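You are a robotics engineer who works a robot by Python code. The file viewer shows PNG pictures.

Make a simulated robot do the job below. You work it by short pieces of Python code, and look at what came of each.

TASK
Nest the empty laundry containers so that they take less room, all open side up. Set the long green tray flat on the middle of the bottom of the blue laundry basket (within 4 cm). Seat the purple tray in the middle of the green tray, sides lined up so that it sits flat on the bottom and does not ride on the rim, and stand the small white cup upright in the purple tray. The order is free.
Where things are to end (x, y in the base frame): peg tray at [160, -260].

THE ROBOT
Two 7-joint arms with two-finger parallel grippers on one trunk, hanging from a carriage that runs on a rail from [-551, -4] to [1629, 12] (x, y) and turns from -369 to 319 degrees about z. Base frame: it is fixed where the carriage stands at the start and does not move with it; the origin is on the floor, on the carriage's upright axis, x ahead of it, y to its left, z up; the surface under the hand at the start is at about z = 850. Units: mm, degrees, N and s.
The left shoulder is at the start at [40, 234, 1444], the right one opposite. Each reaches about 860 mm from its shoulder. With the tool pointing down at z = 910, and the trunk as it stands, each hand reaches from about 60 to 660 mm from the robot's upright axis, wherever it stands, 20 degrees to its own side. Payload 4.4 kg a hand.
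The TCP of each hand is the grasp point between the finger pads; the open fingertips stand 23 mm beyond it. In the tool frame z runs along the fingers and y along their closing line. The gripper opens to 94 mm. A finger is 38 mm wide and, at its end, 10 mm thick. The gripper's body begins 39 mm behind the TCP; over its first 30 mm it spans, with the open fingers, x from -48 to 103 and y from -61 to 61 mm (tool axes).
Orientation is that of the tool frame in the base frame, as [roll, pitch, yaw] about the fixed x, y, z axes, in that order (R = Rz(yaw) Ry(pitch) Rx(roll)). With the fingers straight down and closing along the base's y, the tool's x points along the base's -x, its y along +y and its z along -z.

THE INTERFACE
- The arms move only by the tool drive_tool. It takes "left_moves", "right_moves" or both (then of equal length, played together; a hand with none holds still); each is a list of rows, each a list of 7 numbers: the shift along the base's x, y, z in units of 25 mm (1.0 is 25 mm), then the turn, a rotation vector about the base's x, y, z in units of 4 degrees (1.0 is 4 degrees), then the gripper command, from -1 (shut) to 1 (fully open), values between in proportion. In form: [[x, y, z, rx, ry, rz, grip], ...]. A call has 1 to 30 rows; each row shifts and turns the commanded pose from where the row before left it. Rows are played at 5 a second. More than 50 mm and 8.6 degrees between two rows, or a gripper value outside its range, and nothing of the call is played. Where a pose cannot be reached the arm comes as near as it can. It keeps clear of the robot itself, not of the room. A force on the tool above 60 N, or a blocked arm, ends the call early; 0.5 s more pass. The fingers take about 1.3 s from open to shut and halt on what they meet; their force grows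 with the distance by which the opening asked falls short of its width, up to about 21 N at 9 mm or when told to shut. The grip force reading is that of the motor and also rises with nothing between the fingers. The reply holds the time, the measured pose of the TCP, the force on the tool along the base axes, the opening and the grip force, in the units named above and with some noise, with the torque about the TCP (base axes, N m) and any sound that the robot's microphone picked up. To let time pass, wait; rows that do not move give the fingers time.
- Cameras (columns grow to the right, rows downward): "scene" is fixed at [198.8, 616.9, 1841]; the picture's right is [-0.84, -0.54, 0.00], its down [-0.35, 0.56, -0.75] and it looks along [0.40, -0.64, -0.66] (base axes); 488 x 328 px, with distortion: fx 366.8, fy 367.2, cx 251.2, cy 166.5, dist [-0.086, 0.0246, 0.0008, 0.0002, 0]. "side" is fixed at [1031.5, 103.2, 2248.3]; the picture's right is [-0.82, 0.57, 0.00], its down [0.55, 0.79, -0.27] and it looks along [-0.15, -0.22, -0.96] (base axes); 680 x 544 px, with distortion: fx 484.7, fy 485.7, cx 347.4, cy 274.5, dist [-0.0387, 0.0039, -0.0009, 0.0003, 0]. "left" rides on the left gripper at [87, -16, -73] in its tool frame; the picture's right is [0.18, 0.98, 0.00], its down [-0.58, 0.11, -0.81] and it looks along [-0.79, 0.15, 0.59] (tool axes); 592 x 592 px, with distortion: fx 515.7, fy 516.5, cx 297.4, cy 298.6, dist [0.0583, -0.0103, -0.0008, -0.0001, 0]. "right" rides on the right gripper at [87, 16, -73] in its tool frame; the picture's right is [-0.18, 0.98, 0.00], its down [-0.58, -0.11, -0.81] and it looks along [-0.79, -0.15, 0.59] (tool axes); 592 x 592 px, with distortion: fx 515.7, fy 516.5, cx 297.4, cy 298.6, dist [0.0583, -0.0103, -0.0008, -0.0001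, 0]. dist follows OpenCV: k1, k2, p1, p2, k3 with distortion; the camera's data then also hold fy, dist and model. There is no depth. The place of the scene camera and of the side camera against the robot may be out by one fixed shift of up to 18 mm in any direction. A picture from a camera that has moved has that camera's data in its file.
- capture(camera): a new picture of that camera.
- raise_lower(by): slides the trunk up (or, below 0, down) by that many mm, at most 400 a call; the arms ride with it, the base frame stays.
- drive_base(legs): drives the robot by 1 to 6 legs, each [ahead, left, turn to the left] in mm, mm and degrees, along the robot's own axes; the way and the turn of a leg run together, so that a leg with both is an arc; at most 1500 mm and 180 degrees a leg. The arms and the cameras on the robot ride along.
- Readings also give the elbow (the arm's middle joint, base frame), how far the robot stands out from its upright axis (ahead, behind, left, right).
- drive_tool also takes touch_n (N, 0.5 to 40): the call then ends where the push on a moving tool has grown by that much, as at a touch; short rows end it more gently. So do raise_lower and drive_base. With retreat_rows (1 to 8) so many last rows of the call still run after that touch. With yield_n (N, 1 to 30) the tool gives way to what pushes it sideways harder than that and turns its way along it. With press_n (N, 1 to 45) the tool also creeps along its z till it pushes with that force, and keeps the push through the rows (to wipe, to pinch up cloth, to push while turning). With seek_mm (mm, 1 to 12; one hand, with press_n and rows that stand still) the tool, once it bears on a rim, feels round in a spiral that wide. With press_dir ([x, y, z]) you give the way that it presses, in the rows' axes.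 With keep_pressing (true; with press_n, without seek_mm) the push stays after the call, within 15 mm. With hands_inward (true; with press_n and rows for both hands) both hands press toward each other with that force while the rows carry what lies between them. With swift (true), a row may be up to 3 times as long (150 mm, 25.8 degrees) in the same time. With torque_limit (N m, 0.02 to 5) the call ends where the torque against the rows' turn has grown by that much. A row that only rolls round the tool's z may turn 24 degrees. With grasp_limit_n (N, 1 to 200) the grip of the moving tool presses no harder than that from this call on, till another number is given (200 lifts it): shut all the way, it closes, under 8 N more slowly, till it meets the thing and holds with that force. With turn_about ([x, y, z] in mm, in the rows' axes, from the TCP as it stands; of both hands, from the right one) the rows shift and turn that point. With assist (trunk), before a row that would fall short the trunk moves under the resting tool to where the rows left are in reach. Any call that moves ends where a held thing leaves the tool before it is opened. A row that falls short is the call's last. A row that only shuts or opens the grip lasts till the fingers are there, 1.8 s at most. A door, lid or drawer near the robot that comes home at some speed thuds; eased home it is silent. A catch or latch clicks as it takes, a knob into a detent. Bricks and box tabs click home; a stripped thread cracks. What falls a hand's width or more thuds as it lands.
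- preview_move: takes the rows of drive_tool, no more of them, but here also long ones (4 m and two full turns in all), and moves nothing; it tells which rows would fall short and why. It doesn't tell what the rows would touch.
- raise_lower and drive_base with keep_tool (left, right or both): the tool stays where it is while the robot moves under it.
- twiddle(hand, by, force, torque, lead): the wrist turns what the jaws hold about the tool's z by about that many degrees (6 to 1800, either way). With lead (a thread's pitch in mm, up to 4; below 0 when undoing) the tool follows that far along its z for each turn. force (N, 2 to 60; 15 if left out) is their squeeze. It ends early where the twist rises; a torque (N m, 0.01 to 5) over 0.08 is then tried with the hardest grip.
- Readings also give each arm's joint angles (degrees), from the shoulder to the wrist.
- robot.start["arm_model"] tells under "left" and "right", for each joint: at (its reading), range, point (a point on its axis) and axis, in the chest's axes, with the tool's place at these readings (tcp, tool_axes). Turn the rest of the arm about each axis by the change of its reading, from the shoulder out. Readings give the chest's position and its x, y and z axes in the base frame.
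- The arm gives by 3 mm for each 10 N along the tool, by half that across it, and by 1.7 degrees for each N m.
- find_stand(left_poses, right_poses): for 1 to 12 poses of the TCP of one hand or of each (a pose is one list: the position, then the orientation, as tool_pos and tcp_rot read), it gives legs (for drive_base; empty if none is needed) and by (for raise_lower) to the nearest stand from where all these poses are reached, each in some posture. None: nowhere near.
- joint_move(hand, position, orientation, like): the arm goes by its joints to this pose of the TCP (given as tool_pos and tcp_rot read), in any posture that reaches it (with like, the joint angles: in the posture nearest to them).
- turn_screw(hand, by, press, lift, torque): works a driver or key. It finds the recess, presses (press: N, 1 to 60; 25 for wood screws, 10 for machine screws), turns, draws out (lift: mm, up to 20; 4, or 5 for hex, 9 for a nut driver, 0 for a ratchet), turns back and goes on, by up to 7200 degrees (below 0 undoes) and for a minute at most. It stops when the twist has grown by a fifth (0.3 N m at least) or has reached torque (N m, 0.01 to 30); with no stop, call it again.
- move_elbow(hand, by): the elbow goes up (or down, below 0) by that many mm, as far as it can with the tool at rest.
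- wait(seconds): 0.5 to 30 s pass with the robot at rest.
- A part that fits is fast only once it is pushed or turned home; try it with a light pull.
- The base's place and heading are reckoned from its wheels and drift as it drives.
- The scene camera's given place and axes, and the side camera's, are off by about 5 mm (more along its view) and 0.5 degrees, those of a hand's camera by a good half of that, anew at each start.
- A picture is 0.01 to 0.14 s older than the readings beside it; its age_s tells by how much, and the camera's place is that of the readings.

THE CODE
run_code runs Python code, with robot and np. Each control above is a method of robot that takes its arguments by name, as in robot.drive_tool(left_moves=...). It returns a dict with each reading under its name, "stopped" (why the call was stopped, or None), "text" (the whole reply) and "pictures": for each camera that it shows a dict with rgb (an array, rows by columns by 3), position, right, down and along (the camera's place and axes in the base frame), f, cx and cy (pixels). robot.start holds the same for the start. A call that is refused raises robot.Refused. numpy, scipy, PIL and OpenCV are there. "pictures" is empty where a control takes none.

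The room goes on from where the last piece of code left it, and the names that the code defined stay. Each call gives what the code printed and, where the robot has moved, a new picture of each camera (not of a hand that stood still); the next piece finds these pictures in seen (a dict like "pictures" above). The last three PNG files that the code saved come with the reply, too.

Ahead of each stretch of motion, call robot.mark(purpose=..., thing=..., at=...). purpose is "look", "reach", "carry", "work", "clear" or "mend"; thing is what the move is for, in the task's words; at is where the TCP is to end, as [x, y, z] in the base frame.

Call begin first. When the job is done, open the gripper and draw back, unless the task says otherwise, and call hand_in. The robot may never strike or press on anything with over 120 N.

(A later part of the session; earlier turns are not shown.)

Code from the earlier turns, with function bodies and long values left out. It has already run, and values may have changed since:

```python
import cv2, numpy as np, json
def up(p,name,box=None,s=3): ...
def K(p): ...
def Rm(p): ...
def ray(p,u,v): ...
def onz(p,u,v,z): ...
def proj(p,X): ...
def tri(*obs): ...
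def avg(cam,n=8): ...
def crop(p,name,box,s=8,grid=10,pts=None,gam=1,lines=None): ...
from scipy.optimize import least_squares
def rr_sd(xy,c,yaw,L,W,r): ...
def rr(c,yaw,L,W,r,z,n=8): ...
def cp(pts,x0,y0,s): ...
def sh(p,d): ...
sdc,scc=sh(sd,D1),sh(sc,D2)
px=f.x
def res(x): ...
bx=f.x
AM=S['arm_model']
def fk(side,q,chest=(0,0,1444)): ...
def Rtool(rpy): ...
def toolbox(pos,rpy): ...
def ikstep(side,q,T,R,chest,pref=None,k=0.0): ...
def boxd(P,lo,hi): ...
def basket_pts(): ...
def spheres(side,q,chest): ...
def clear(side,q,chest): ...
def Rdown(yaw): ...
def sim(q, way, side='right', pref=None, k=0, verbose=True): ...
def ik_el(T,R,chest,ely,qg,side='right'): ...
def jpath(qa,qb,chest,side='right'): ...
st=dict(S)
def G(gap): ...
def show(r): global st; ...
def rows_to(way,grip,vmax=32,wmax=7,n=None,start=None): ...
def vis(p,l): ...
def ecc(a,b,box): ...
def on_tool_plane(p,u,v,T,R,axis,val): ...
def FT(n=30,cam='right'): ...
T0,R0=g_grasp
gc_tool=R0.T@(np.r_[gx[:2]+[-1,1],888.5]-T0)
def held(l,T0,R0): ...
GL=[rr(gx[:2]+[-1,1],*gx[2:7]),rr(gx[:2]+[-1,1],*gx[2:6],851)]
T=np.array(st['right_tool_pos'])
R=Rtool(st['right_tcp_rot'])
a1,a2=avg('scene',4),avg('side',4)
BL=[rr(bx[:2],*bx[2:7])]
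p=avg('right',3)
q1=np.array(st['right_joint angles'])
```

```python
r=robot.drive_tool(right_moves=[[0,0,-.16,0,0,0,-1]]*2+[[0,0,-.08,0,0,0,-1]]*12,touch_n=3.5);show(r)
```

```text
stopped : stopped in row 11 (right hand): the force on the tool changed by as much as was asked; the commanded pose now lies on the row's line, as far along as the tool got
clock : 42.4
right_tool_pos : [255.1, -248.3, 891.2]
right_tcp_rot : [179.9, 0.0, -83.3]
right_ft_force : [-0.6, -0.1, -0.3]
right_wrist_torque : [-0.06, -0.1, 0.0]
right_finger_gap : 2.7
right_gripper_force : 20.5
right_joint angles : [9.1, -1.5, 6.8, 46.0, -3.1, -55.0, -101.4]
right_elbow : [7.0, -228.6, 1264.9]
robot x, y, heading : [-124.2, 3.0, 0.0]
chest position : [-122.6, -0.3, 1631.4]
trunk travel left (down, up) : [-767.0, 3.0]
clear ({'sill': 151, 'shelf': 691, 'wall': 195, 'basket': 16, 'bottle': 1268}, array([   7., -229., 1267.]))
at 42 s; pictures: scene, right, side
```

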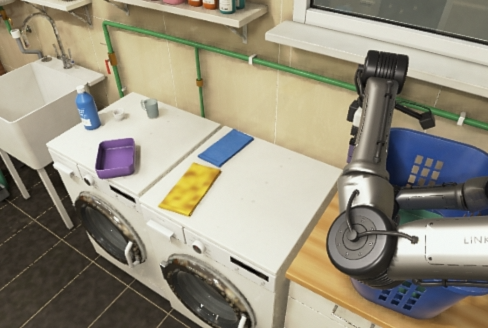

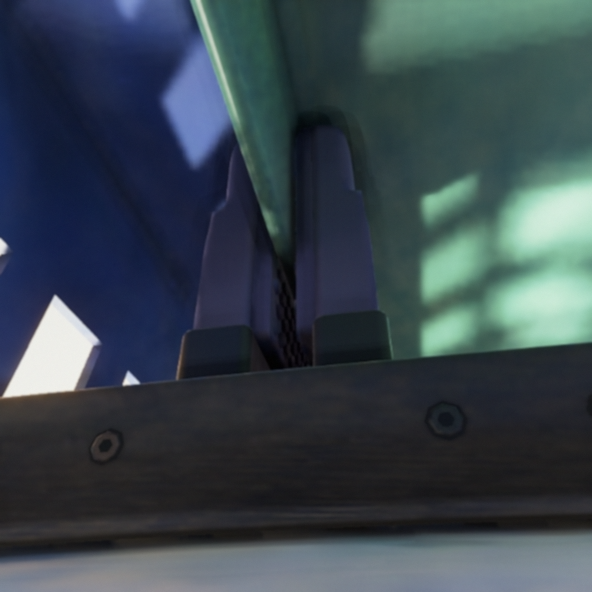

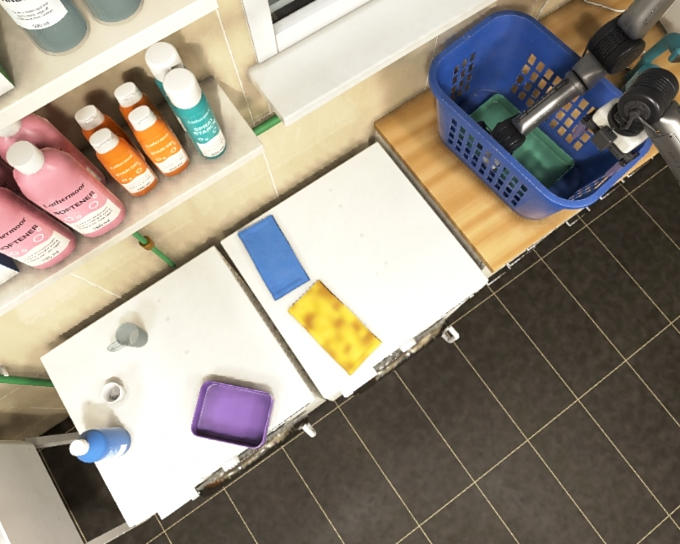

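```python
T1,R1=np.array(st['right_tool_pos']),Rtool(st['right_tcp_rot'])
GLb=[held(l,T0,R0) for l in GL];print('green centre',T1+R1@gc_tool)
q1=np.array(st['right_joint angles'])
AM['right']['range'][5]=[-104,104];AM['right']['range'][1]=[-15,139]
sim(q1,[(255,-248,891,276.5,-123,1631),(253,-248,960,276.5,-123,1631),(245,-258,1070,255,-123,1631),(245,-275,1172,215,-123,1631)])
AM['right']['range'][5]=[-115,115];AM['right']['range'][1]=[-23,147]
sim(q1,[(255,-248,891,276.5,-123,1631),(253,-248,960,276.5,-123,1631),(245,-258,1070,255,-123,1631),(245,-275,1172,215,-123,1631)])
```

```text
green centre [ 158.6610477  -258.71250139  901.86773204]
[ 253 -248  960  276 -123 1631] el [ -43. -220. 1258.] {'sill': 155, 'shelf': 663, 'wall': 194, 'basket': 19, 'bottle': 1269} q [   1   -3    7   70   -3  -71 -102] 
[ 245 -258 1070  255 -123 1631] el [ -73. -186. 1259.] {'sill': 160, 'shelf': 636, 'wall': 192, 'basket': 31, 'bottle': 1273} q [ -3  -9  13  96  -8 -91 -89] 
[ 245 -275 1172  215 -123 1631] el [ -55. -148. 1267.] {'sill': 113, 'shelf': 615, 'wall': 195, 'basket': 58, 'bottle': 1283} q [   0  -15   20  112  -15 -104  -59] ERR
[ 253 -248  960  276 -123 1631] el [ -43. -220. 1258.] {'sill': 155, 'shelf': 663, 'wall': 194, 'basket': 19, 'bottle': 1269} q [   1   -3    7   70   -3  -71 -102] 
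[ 245 -258 1070  255 -123 1631] el [ -73. -186. 1259.] {'sill': 160, 'shelf': 636, 'wall': 192, 'basket': 31, 'bottle': 1273} q [ -3  -9  13  96  -8 -91 -89] 
[ 245 -275 1172  215 -123 1631] el [ -41. -129. 1273.] {'sill': 111, 'shelf': 611, 'wall': 195, 'basket': 58, 'bottle': 1283} q [   2  -18   23  112  -18 -106  -64]
at 42 s; pictures: none, as the robot has not moved
```

```python
robot.mark(purpose='clear',thing='long green tray',at=[245,-265,1174])
rows=[[0,0,0,0,0,0,G(22)]]+rows_to([(253,-248,960,276.5),(247,-255,1070,264),(245,-265,1174,240)],[22,22,40,84],vmax=32)
print(robot.preview_move(right_moves=rows)['text'])
show(robot.drive_tool(right_moves=rows))
a2=avg('side',6)
crop(a2,'b.png',(420,0,680,230),5,grid=20,gam=.7,lines=[proj(sdc,l) for l in GLb]+[proj(sdc,BL[0])])
```

```text
every row is in reach
stopped : None
clock : 45.9
right_tool_pos : [241.7, -265.6, 1174.2]
right_tcp_rot : [-179.8, -0.1, -120.4]
right_ft_force : [-0.7, 0.0, 0.2]
right_wrist_torque : [-0.01, -0.01, 0.0]
right_finger_gap : 84.0
right_gripper_force : 0.1
right_joint angles : [-1.2, -11.8, 14.7, 113.0, -11.8, -108.3, -78.7]
right_elbow : [-62.6, -166.6, 1262.5]
robot x, y, heading : [-124.3, 3.0, 0.0]
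chest position : [-122.6, -0.2, 1631.7]
trunk travel left (down, up) : [-767.0, 3.0]
clear ({'sill': 121, 'shelf': 618, 'wall': 200, 'basket': 75, 'bottle': 1295}, array([ -60., -166., 1263.]))
at 46 s; pictures: scene, right, side, b.png
```

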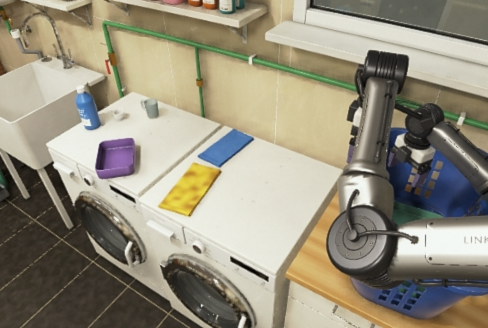

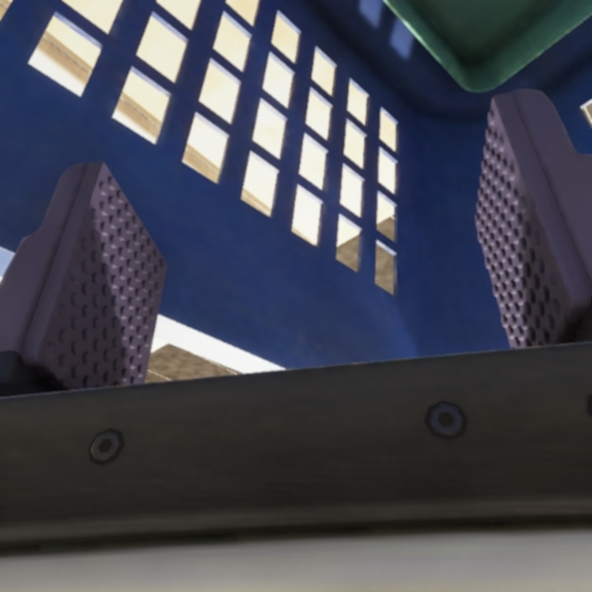

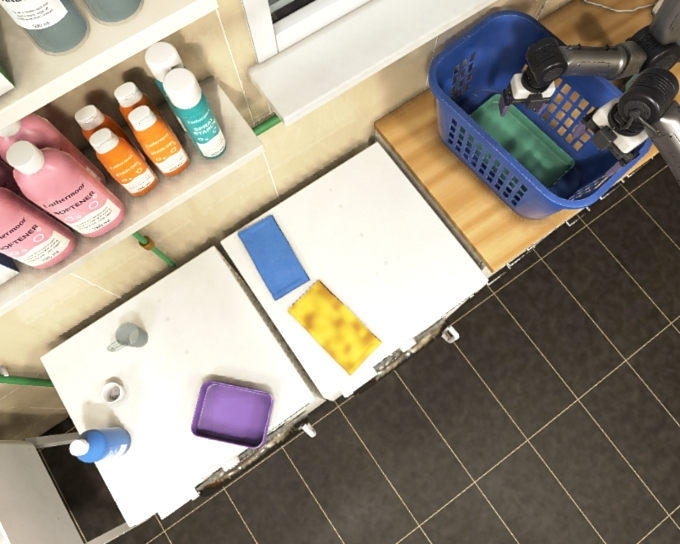

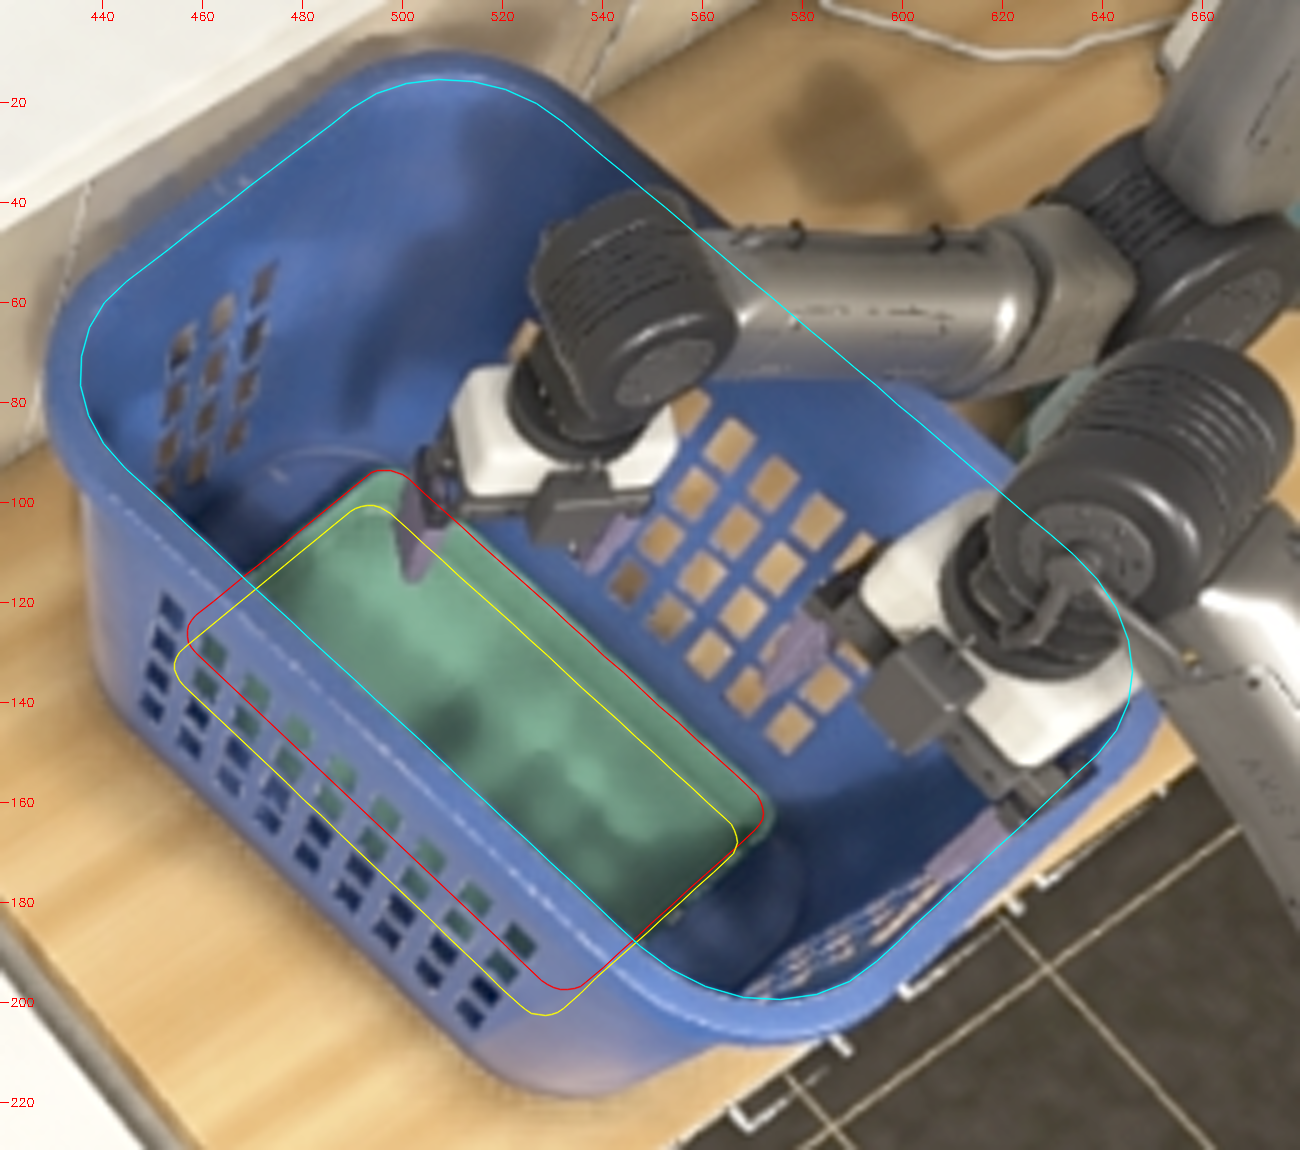

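```python
robot.mark(purpose='reach',thing='small white cup',at=[1548,-308,880])
show(robot.drive_base(legs=[[1310,0,0]]))
a1,a2=avg('scene',6),avg('side',6);SB1,SB2=a1,a2
crop(a1,'a.png',(325,120,488,328),5,grid=20,gam=.7,lines=[proj(scc,l) for l in GLb]+[proj(scc,vis(scc,BL[0]))])
tr=toolbox(np.array(st['right_tool_pos']),st['right_tcp_rot'])
crop(a1,'b.png',(60,0,220,190),6,grid=20,lines=[proj(scc,l) for l in tr])
```

```text
stopped : None
clock : 52.7
right_tool_pos : [1581.2, -249.2, 1173.9]
right_tcp_rot : [-179.8, -0.2, -119.1]
right_ft_force : [0.3, -0.1, -0.8]
right_wrist_torque : [0.06, 0.01, 0.02]
right_finger_gap : 84.0
right_gripper_force : 0.0
right_joint angles : [-1.2, -11.7, 14.7, 113.0, -11.8, -108.3, -78.8]
right_elbow : [1275.1, -159.3, 1258.9]
robot x, y, heading : [1213.7, 10.4, 0.8]
chest position : [1211.5, 9.0, 1630.9]
trunk travel left (down, up) : [-768.0, 2.0]
clear ({'sill': 467, 'shelf': 95, 'wall': 208, 'basket': 863, 'bottle': 141}, array([1274., -157., 1262.]))
at 53 s; pictures: scene, right, left, side, a.png, b.png
```

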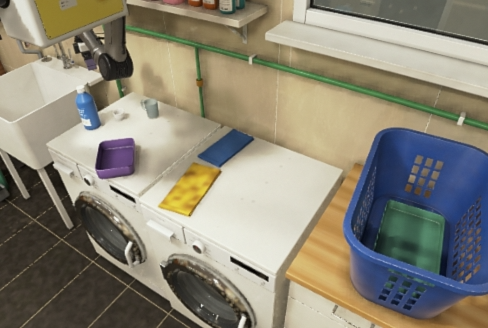

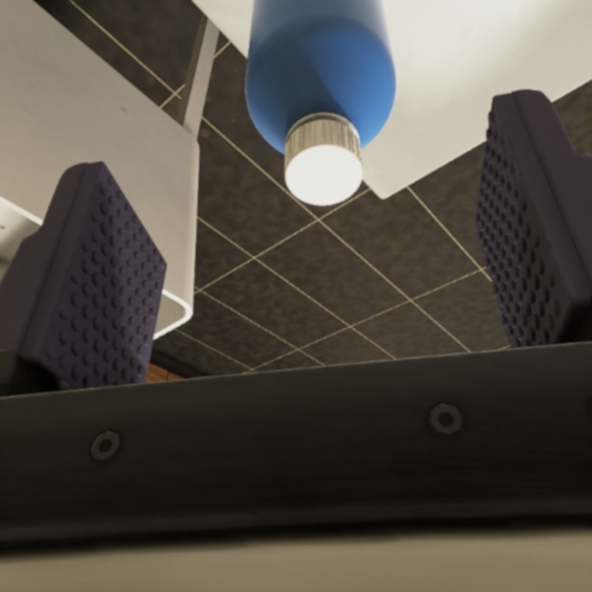

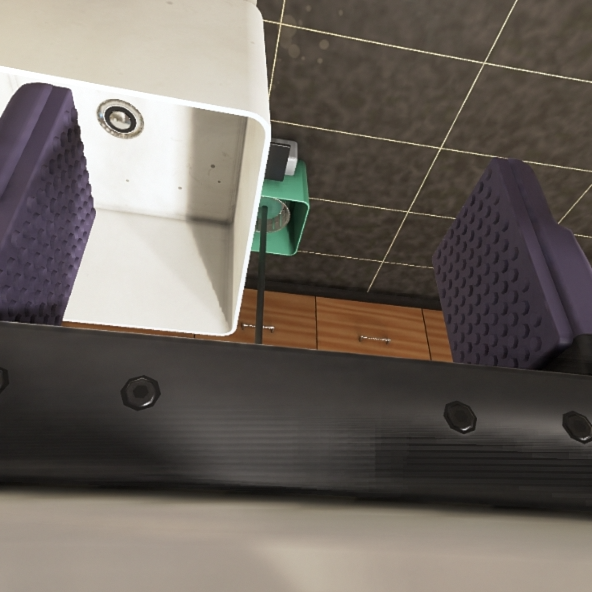

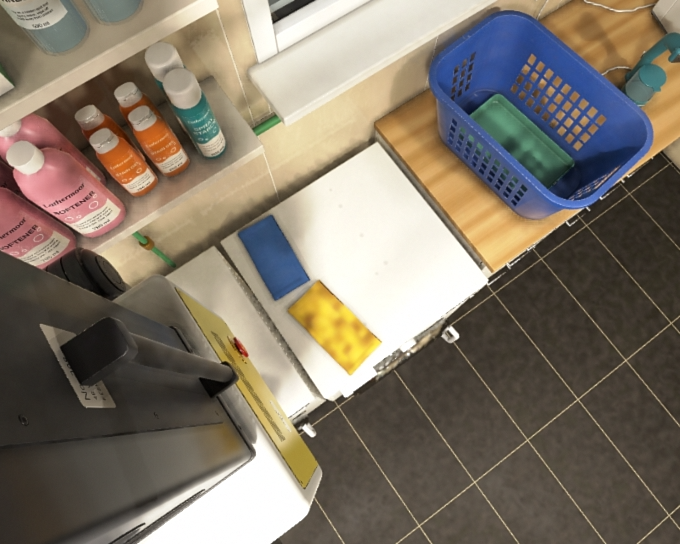

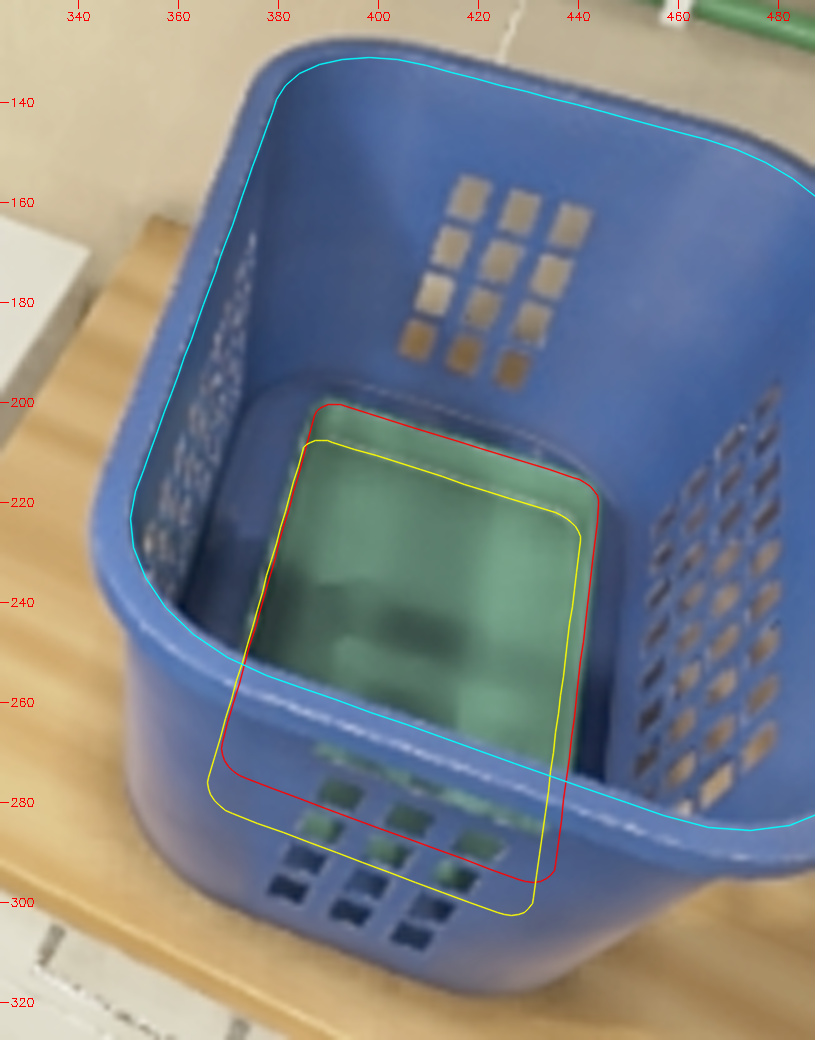

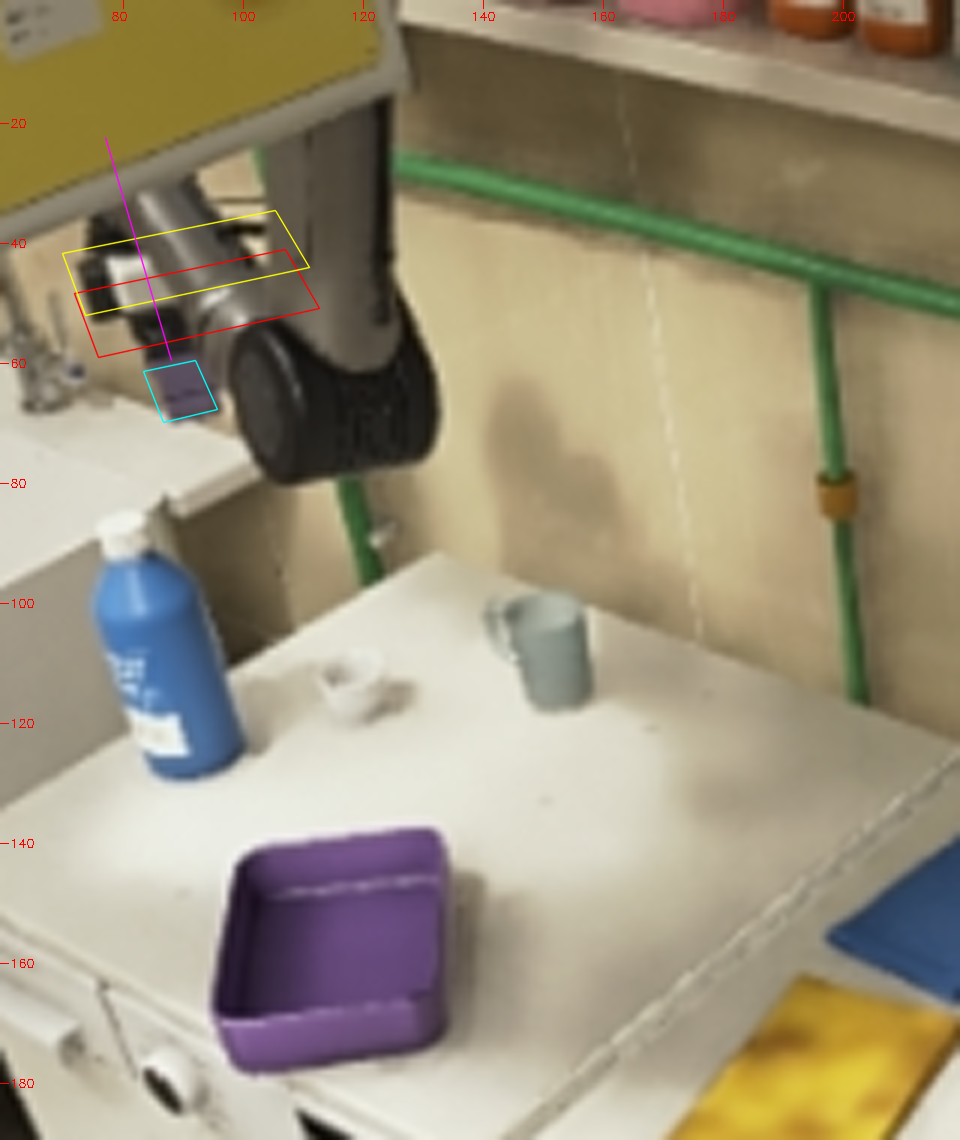

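```python
p=seen['right']
print('cap',tri((p,324,175),(sdc,78,447),(scc,79.5,87)),onz(p,324,175,1064))
q1=np.array(st['right_joint angles']);cx_=st['chest position'][0]
sim(q1,[(1581,-249,1174,241,cx_,1631),(1550,-300,1095,210,cx_,1631),(1547,-308,938,195,cx_,1631),(1547,-308,880,195,cx_,1631)])
rows=rows_to([(1551,-298,1095,212),(1547,-308,938,195)],86,vmax=32)
print(robot.preview_move(right_moves=rows)['text'])
robot.mark(purpose='reach',thing='small white cup',at=[1548,-308,880])
show(robot.drive_tool(right_moves=rows))
pc=avg('right',4)
def circ(c,r,z): t=np.linspace(0,2*np.pi,50);return np.c_[c[0]+r*np.cos(t),c[1]+r*np.sin(t),np.full(50,z)]
crop(pc,'a.png',(80,0,520,300),3,grid=20,lines=[proj(pc,circ((1547.8,-307.7),30,892.5))])
```

```text
cap (array([1612.7, -189.9, 1060. ]), [4.3, 4.9, 0.7]) [1615.56187531 -191.87090678 1064.        ]
[1550 -300 1095  210 1211 1631] el [1263. -143. 1267.] {'sill': 463, 'shelf': 98, 'wall': 196, 'basket': 849, 'bottle': 82} q [ -2 -16  28 104 -13 -94 -60] 
[1547 -308  938  195 1211 1631] el [1298. -173. 1263.] {'sill': 464, 'shelf': 106, 'wall': 188, 'basket': 850, 'bottle': 29} q [  3 -12  35  69 -13 -65 -45] 
[1547 -308  880  195 1211 1631] el [1330. -206. 1265.] {'sill': 469, 'shelf': 106, 'wall': 188, 'basket': 885, 'bottle': 19} q [  8  -7  36  49 -13 -52 -42] 
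every row is in reach
stopped : None
clock : 55.6
right_tool_pos : [1545.2, -307.4, 937.8]
right_tcp_rot : [179.7, -0.1, -165.1]
right_ft_force : [-0.5, -0.5, -0.3]
right_wrist_torque : [-0.03, 0.0, -0.01]
right_finger_gap : 86.0
right_gripper_force : 0.1
right_joint angles : [0.9, -8.0, 30.0, 69.5, -8.0, -66.7, -40.9]
right_elbow : [1288.4, -185.0, 1255.9]
robot x, y, heading : [1214.0, 10.4, 0.8]
chest position : [1211.7, 9.3, 1630.9]
trunk travel left (down, up) : [-768.0, 2.0]
clear ({'sill': 463, 'shelf': 115, 'wall': 182, 'basket': 864, 'bottle': 35}, array([1285., -188., 1258.]))
at 56 s; pictures: scene, right, side, a.png
```

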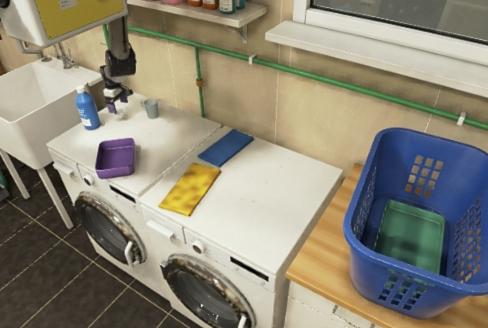

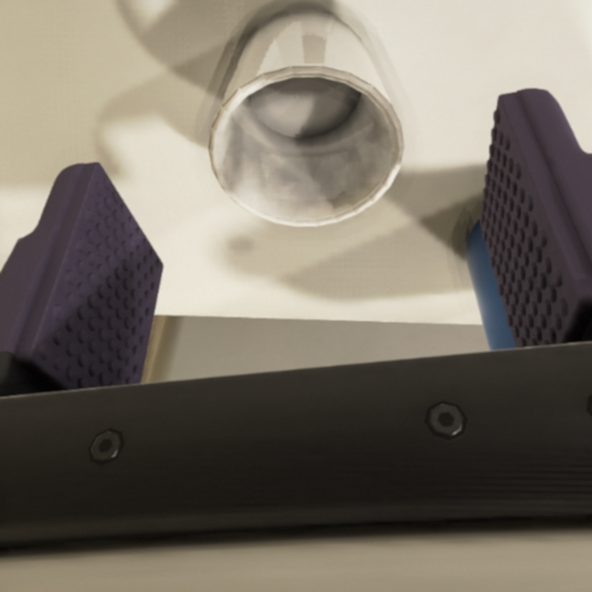

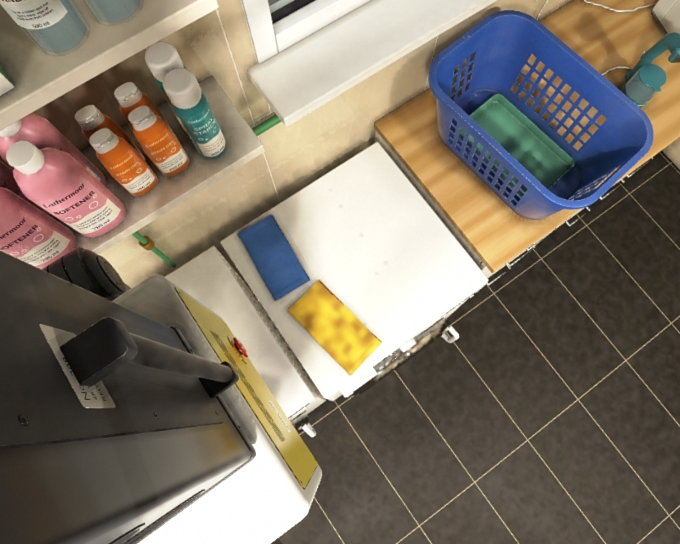

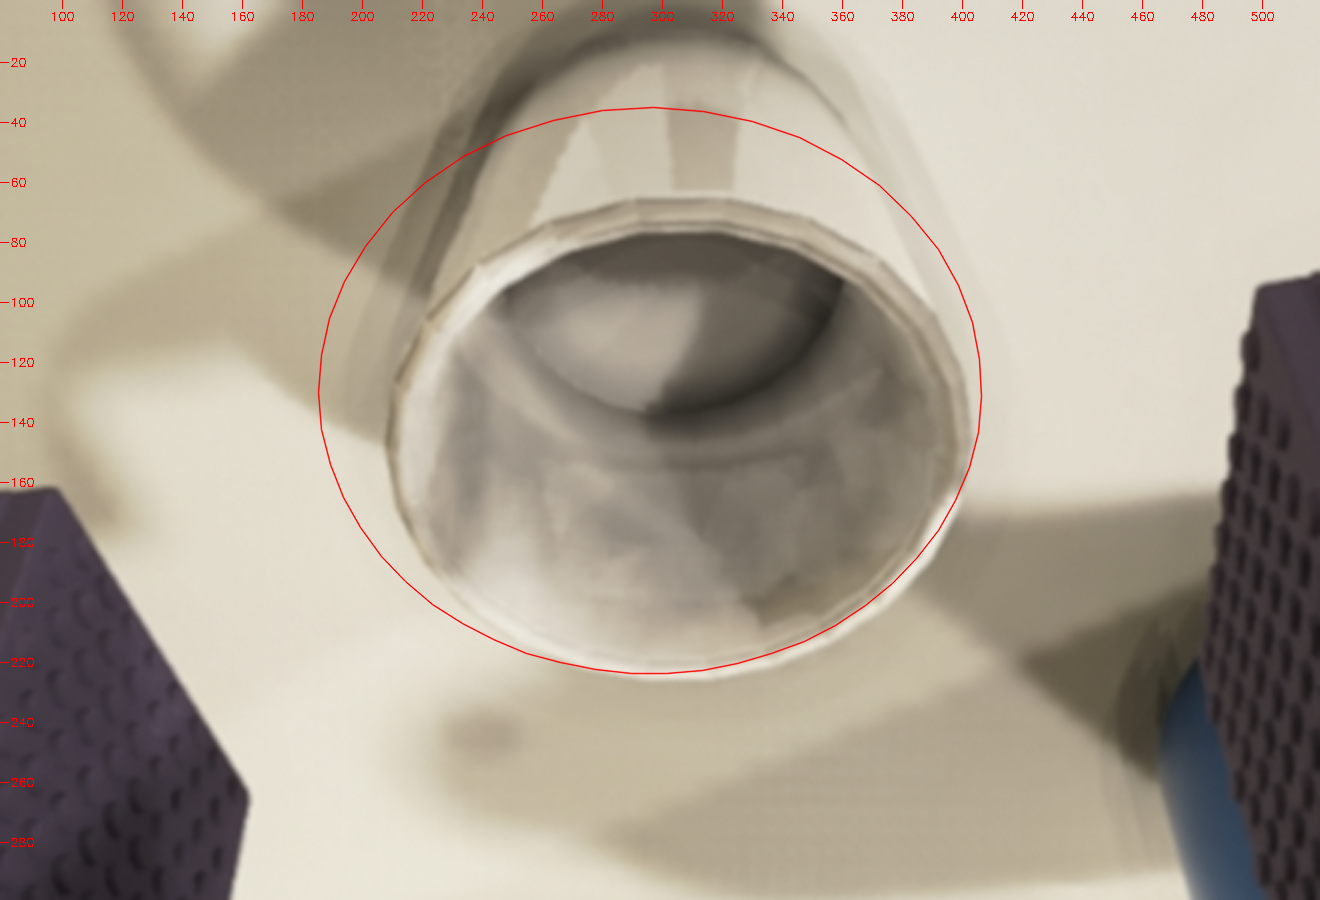

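```python
rim=cp([(680,197),(545,226),(425,320),(386,440),(440,580),(690,684),(900,610),(971,440),(880,258)],80,0,3)
foot=cp([(680,38),(600,55),(540,95),(770,58)],80,0,3)
def res(x):
    o=[np.linalg.norm(onz(pc,u,v,x[3])[:2]-x[:2])-x[2] for u,v in rim]
    o+=[.5*(np.linalg.norm(onz(pc,u,v,851.5)[:2]-x[:2])-x[4]) for u,v in foot]
    o+=[(x[3]-892)/8]
    return o
f=least_squares(res,[1550,-305,26,892,20]);cu=f.x;print(cu.round(1),f.fun.round(1))
for z in(885,892,900):
    g=least_squares(lambda x:[np.linalg.norm(onz(pc,u,v,z)[:2]-x[:2])-x[2] for u,v in rim],[1550,-305,26]);print(z,g.x.round(1))
print('spot',onz(pc,241,244,851),onz(sdc,88.2,402.3,851))
```

```text
[1552.2 -304.4   27.5  892.4   20.5] [ 0.   0.1  0.2  0.1 -0.3 -0.2  0.7 -0.5 -0.1 -0.  -0.   0.   0.1  0. ]
885 [1558.  -303.8   29.2]
892 [1552.4 -304.4   27.6]
900 [1546.1 -305.1   25.8]
spot [1634.32252771 -326.76552677  851.        ] [1628.80958469 -330.86003932  851.        ]
at 56 s; pictures: none, as the robot has not moved
```

```python
rows=rows_to([(1552,-306.3,905,195),(1552.5,-306.3,880,195)],[86,78,72],vmax=18)+[[0,0,0,0,0,0,-1]]*2
show(robot.drive_tool(right_moves=rows))
q1=np.array(st['right_joint angles'])
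sim(q1,[(1552,-306,880,195,cx_,1631),(1548,-306,925,195,cx_,1631),(1490,-275,955,202,cx_,1631),(1312,-78,950,225,cx_,1631),(1304,-70,884,225,cx_,1631),(1304,-70,945,225,cx_,1631),(1373,-139,940,225,cx_,1631),(1373,-139,882,225,cx_,1631)]);
```

```text
stopped : None
clock : 58.5
right_tool_pos : [1553.4, -306.5, 880.7]
right_tcp_rot : [-179.8, -0.1, -165.0]
right_ft_force : [0.1, 0.8, 0.8]
right_wrist_torque : [0.01, 0.02, -0.03]
right_finger_gap : 54.9
right_gripper_force : 20.9
right_joint angles : [7.3, -3.7, 29.7, 48.3, -8.7, -53.0, -37.9]
right_elbow : [1328.4, -215.0, 1265.2]
robot x, y, heading : [1214.0, 10.4, 0.8]
chest position : [1211.8, 9.3, 1630.9]
trunk travel left (down, up) : [-768.0, 2.0]
clear ({'sill': 472, 'shelf': 115, 'wall': 185, 'basket': 902, 'bottle': 21}, array([1326., -216., 1263.]))
[1548 -306  925  195 1211 1631] el [1293. -196. 1260.] {'sill': 464, 'shelf': 106, 'wall': 190, 'basket': 872, 'bottle': 16} q [  2  -8  29  65  -9 -64 -39] 
[1490 -275  955  202 1211 1631] el [1221. -161. 1264.] {'sill': 423, 'shelf': 106, 'wall': 200, 'basket': 806, 'bottle': 24} q [ -9 -13  25  83  -9 -69 -46] 
[1312  -78  950  225 1211 1631] el [1073.  -89. 1335.] {'sill': 360, 'shelf': 106, 'wall': 236, 'basket': 689, 'bottle': 52} q [-36 -23   1  89 -23 -52 -45] 
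[1304  -70  884  225 1211 1631] el [1112. -101. 1309.] {'sill': 363, 'shelf': 106, 'wall': 265, 'basket': 695, 'bottle': 223} q [-29 -21   4  70 -25 -41 -40] 
[1304  -70  945  225 1211 1631] el [1071.  -88. 1336.] {'sill': 359, 'shelf': 106, 'wall': 265, 'basket': 688, 'bottle': 227} q [-37 -23   0  87 -24 -51 -44] 
[1373 -139  940  225 1211 1631] el [1112. -130. 1298.] {'sill': 356, 'shelf': 106, 'wall': 265, 'basket': 693, 'bottle': 152} q [-28 -17   4  87 -15 -58 -49] 
[1373 -139  882  225 1211 1631] el [1148. -143. 1281.] {'sill': 363, 'shelf': 106, 'wall': 265, 'basket': 724, 'bottle': 152} q [-21 -15   6  71 -15 -49 -46]
at 59 s; pictures: scene, right, side
```

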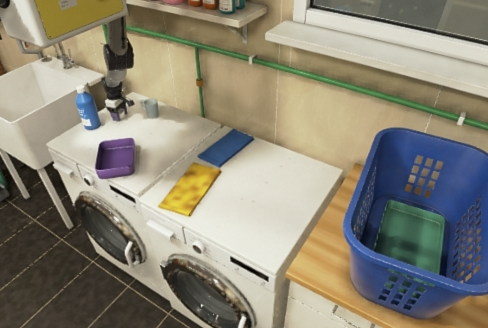

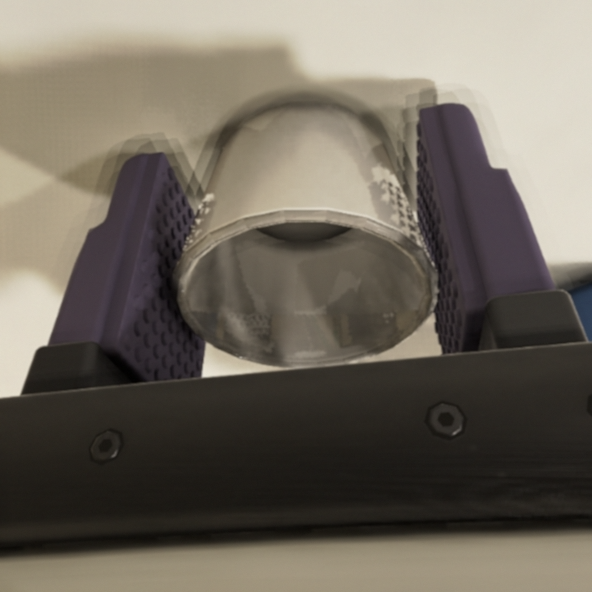

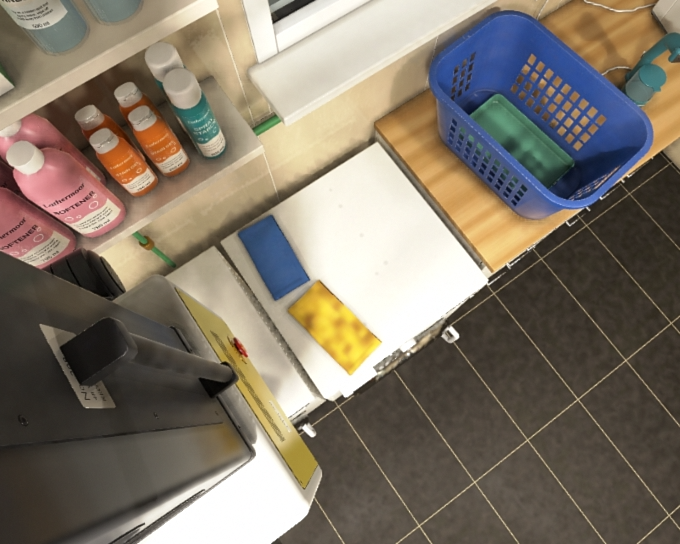

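```python
T,R=np.array(st['right_tool_pos']),Rtool(st['right_tcp_rot']);p=seen['right']
P=np.array([on_tool_plane(p,u,v,T,R,2,-11.5) for u,v in[(300,209),(177,285),(436,285),(300,366),(215,232),(400,232),(220,345),(395,345)]])
g=least_squares(lambda x:np.linalg.norm(P[:,:2]-x[:2],axis=1)-x[2],[0,0,27]);print('cup in tool',g.x.round(1))
rows=rows_to([(1547,-308,922,195),(1490,-278,955,202),(1330,-96,956,222),(1304,-70,938,225)],0,vmax=28)
print(len(rows),robot.preview_move(right_moves=rows)['text'])
robot.mark(purpose='carry',thing='small white cup',at=[1304,-70,884])
show(robot.drive_tool(right_moves=rows+[[0,0,0,0,0,0,-1]]*3));print(st.get('right_mean force'))
pp=avg('right',4)
PL=[rr(px[:2]+[3.5,1.5],*px[2:7]),rr(px[:2]+[3.5,1.5],px[2],px[3]-6,px[4]-6,px[5]-3,854)]
crop(pp,'a.png',(0,0,592,400),2,grid=40,lines=[proj(pp,vis(pp,l)) for l in PL])
```

```text
cup in tool [ 3.3  2.8 26.1]
17 every row is in reach
stopped : None
clock : 62.6
right_tool_pos : [1304.6, -70.7, 936.4]
right_tcp_rot : [179.8, 0.1, -135.0]
right_ft_force : [0.3, -0.4, -0.3]
right_wrist_torque : [0.01, 0.01, 0.01]
right_finger_gap : 54.9
right_gripper_force : 20.5
right_joint angles : [-33.9, -7.9, -15.6, 86.1, -18.1, -55.8, -24.8]
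right_elbow : [1073.0, -167.3, 1305.4]
robot x, y, heading : [1214.0, 10.4, 0.8]
chest position : [1211.8, 9.3, 1630.8]
trunk travel left (down, up) : [-768.0, 2.0]
clear ({'sill': 309, 'shelf': 115, 'wall': 274, 'basket': 681, 'bottle': 224}, array([1071., -165., 1307.]))
[-0.36, -0.03, -1.19]
at 63 s; pictures: scene, right, side, a.png
```

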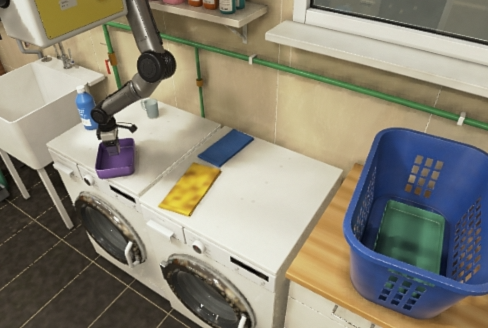

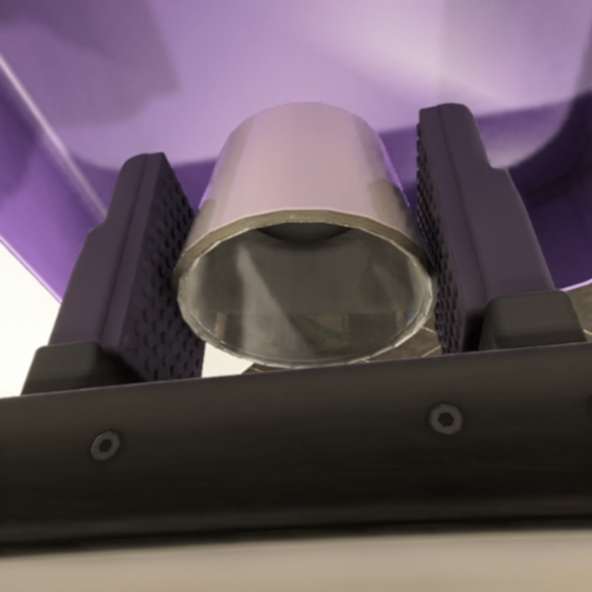

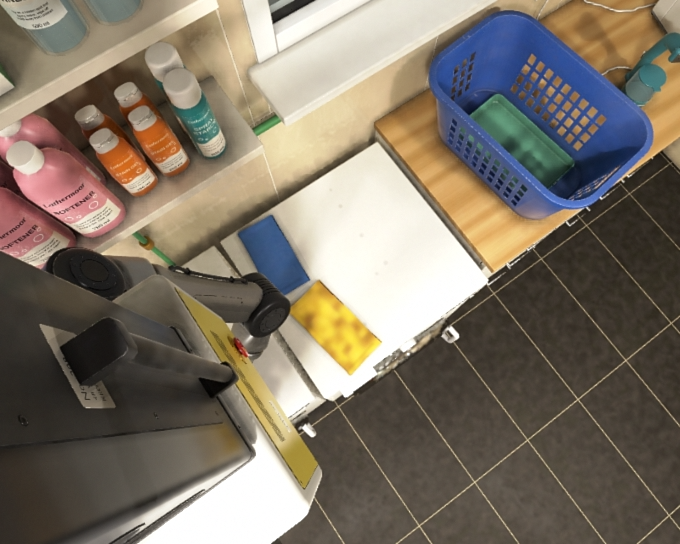

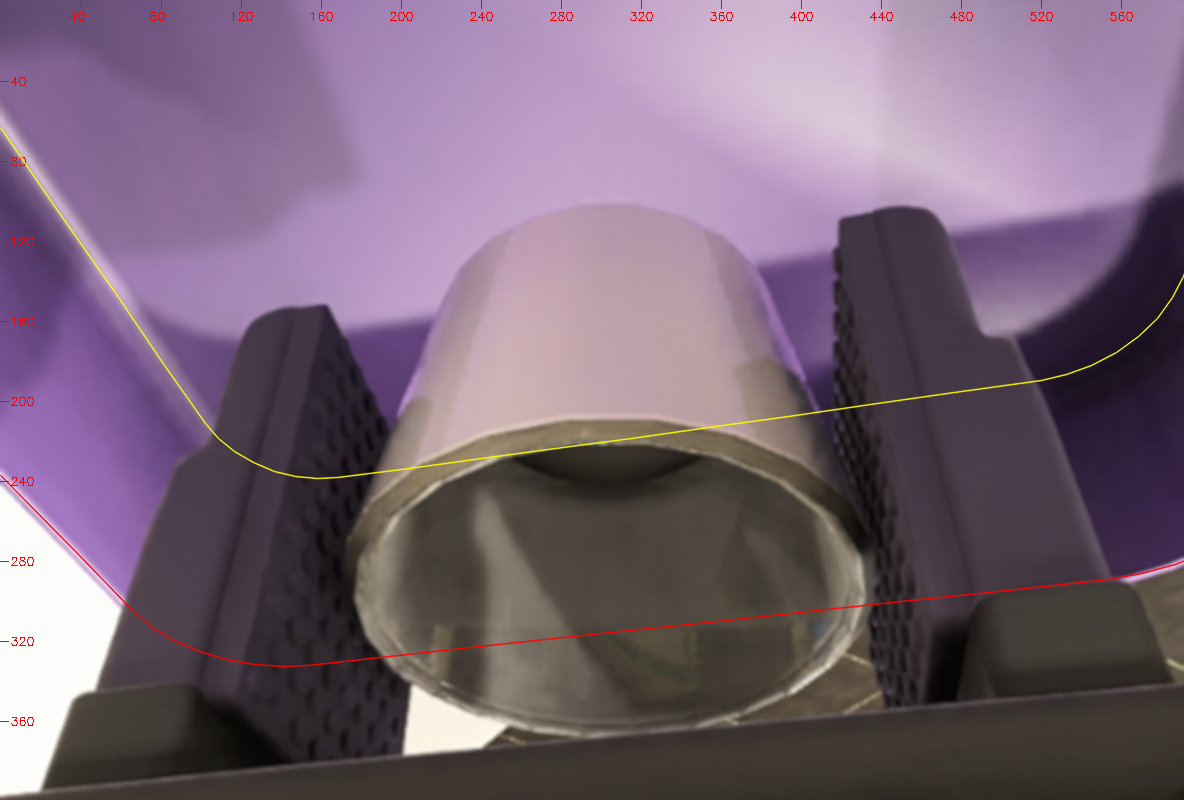

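```python
show(robot.drive_tool(right_moves=rows_to([(1305.5,-70.5,892,225)],0,vmax=16)))
r=robot.drive_tool(right_moves=[[0,0,-.06,0,0,0,-1]]*10,touch_n=3);show(r)
```

```text
stopped : None
clock : 64.1
right_tool_pos : [1306.4, -70.8, 894.3]
right_tcp_rot : [-179.6, 0.0, -135.0]
right_ft_force : [-0.3, -0.1, -1.3]
right_wrist_torque : [0.01, -0.01, 0.01]
right_finger_gap : 54.9
right_gripper_force : 21.0
right_joint angles : [-28.8, -8.3, -14.5, 73.8, -19.3, -48.5, -22.0]
right_elbow : [1102.2, -163.8, 1290.8]
robot x, y, heading : [1214.0, 10.4, 0.8]
chest position : [1211.8, 9.3, 1630.8]
trunk travel left (down, up) : [-768.0, 2.0]
clear ({'sill': 334, 'shelf': 115, 'wall': 274, 'basket': 707, 'bottle': 221}, array([1100., -163., 1293.]))
stopped : stopped in row 8 (right hand): the force on the tool changed by as much as was asked; the commanded pose now lies on the row's line, as far along as the tool got
clock : 66.1
right_tool_pos : [1306.9, -70.2, 885.1]
right_tcp_rot : [-179.6, 0.0, -135.0]
right_ft_force : [0.1, -0.5, -0.2]
right_wrist_torque : [0.0, 0.0, 0.01]
right_finger_gap : 54.9
right_gripper_force : 20.8
right_joint angles : [-27.8, -8.3, -14.3, 71.2, -19.4, -47.1, -21.5]
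right_elbow : [1109.5, -165.6, 1288.5]
robot x, y, heading : [1214.0, 10.4, 0.8]
chest position : [1211.8, 9.3, 1630.8]
trunk travel left (down, up) : [-768.0, 2.0]
clear ({'sill': 338, 'shelf': 115, 'wall': 274, 'basket': 712, 'bottle': 222}, array([1106., -163., 1290.]))
at 66 s; pictures: scene, right, side
```

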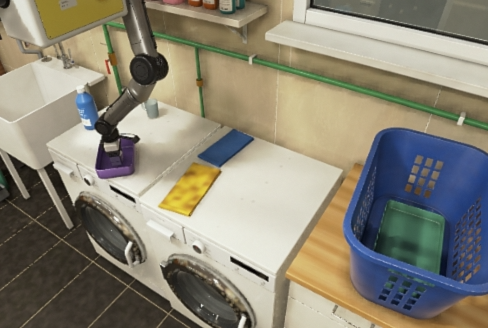

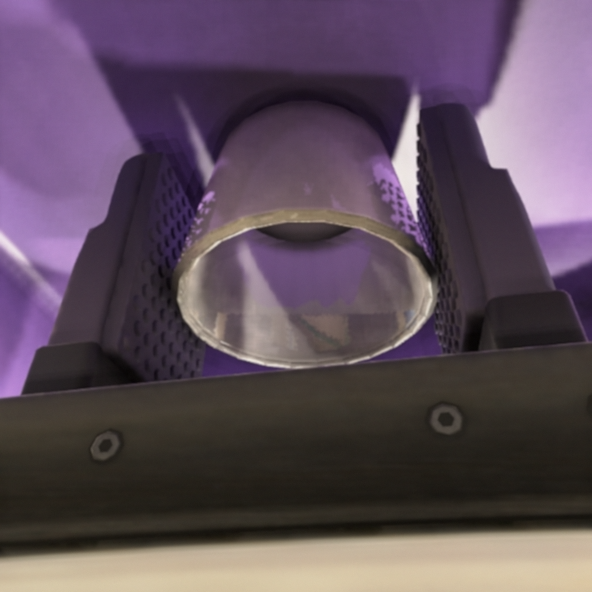

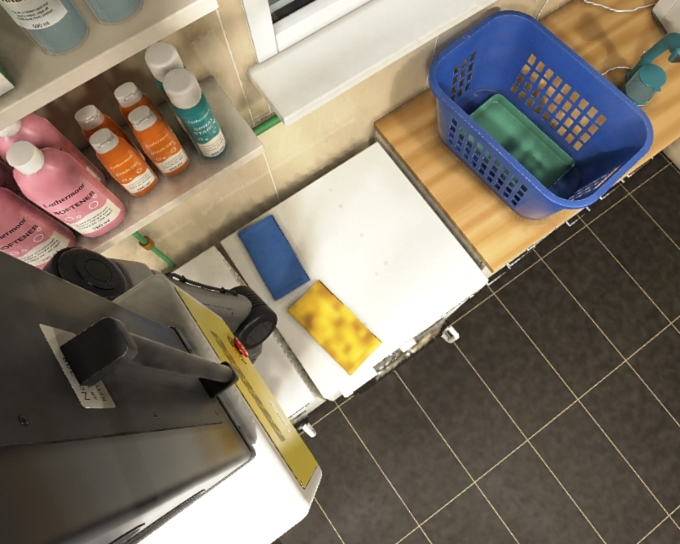

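```python
robot.mark(purpose='clear',thing='small white cup',at=[1307,-70,930])
show(robot.drive_tool(right_moves=[[0,0,0,0,0,0,G(74)]]))
pcx=px[:2]+[3.5,1.5];wp=pcx+98*np.array([np.cos(np.radians(315)),np.sin(np.radians(315))]);print(wp)
rows=rows_to([(1307,-70.5,928,225),(1335,-101,948,225),(wp[0]-2,wp[1]+2,934,225),(wp[0],wp[1],881.5,225)],[74,74,50,38,34],vmax=19)
print(len(rows),robot.preview_move(right_moves=rows)['text'])
robot.mark(purpose='reach',thing='purple tray',at=[wp[0],wp[1],881])
show(robot.drive_tool(right_moves=rows))
pq=avg('right',4)
crop(pq,'a.png',(0,0,592,400),2,grid=40,lines=[proj(pq,vis(pq,l)) for l in PL])
```

```text
stopped : None
clock : 66.8
right_tool_pos : [1306.8, -70.2, 885.0]
right_tcp_rot : [-179.6, 0.0, -135.0]
right_ft_force : [0.6, 0.0, 0.5]
right_wrist_torque : [0.0, 0.01, -0.01]
right_finger_gap : 73.6
right_gripper_force : 0.0
right_joint angles : [-27.8, -8.3, -14.3, 71.2, -19.4, -47.1, -21.5]
right_elbow : [1109.5, -165.6, 1288.5]
robot x, y, heading : [1214.0, 10.4, 0.8]
chest position : [1211.8, 9.3, 1630.8]
trunk travel left (down, up) : [-768.0, 2.0]
clear ({'sill': 338, 'shelf': 115, 'wall': 274, 'basket': 712, 'bottle': 222}, array([1106., -163., 1290.]))
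[1373.44333608 -139.3361625 ]
13 every row is in reach
stopped : None
clock : 70.0
right_tool_pos : [1372.6, -139.8, 880.3]
right_tcp_rot : [-180.0, 0.1, -135.0]
right_ft_force : [0.9, -0.9, -0.6]
right_wrist_torque : [-0.01, -0.03, 0.0]
right_finger_gap : 38.5
right_gripper_force : 0.1
right_joint angles : [-21.2, -1.9, -11.5, 71.4, -7.5, -51.1, -29.2]
right_elbow : [1146.0, -207.9, 1270.7]
robot x, y, heading : [1214.0, 10.4, 0.8]
chest position : [1211.8, 9.3, 1630.8]
trunk travel left (down, up) : [-768.0, 2.0]
clear ({'sill': 346, 'shelf': 115, 'wall': 269, 'basket': 741, 'bottle': 150}, array([1145., -206., 1271.]))
at 70 s; pictures: scene, right, side, a.png
```

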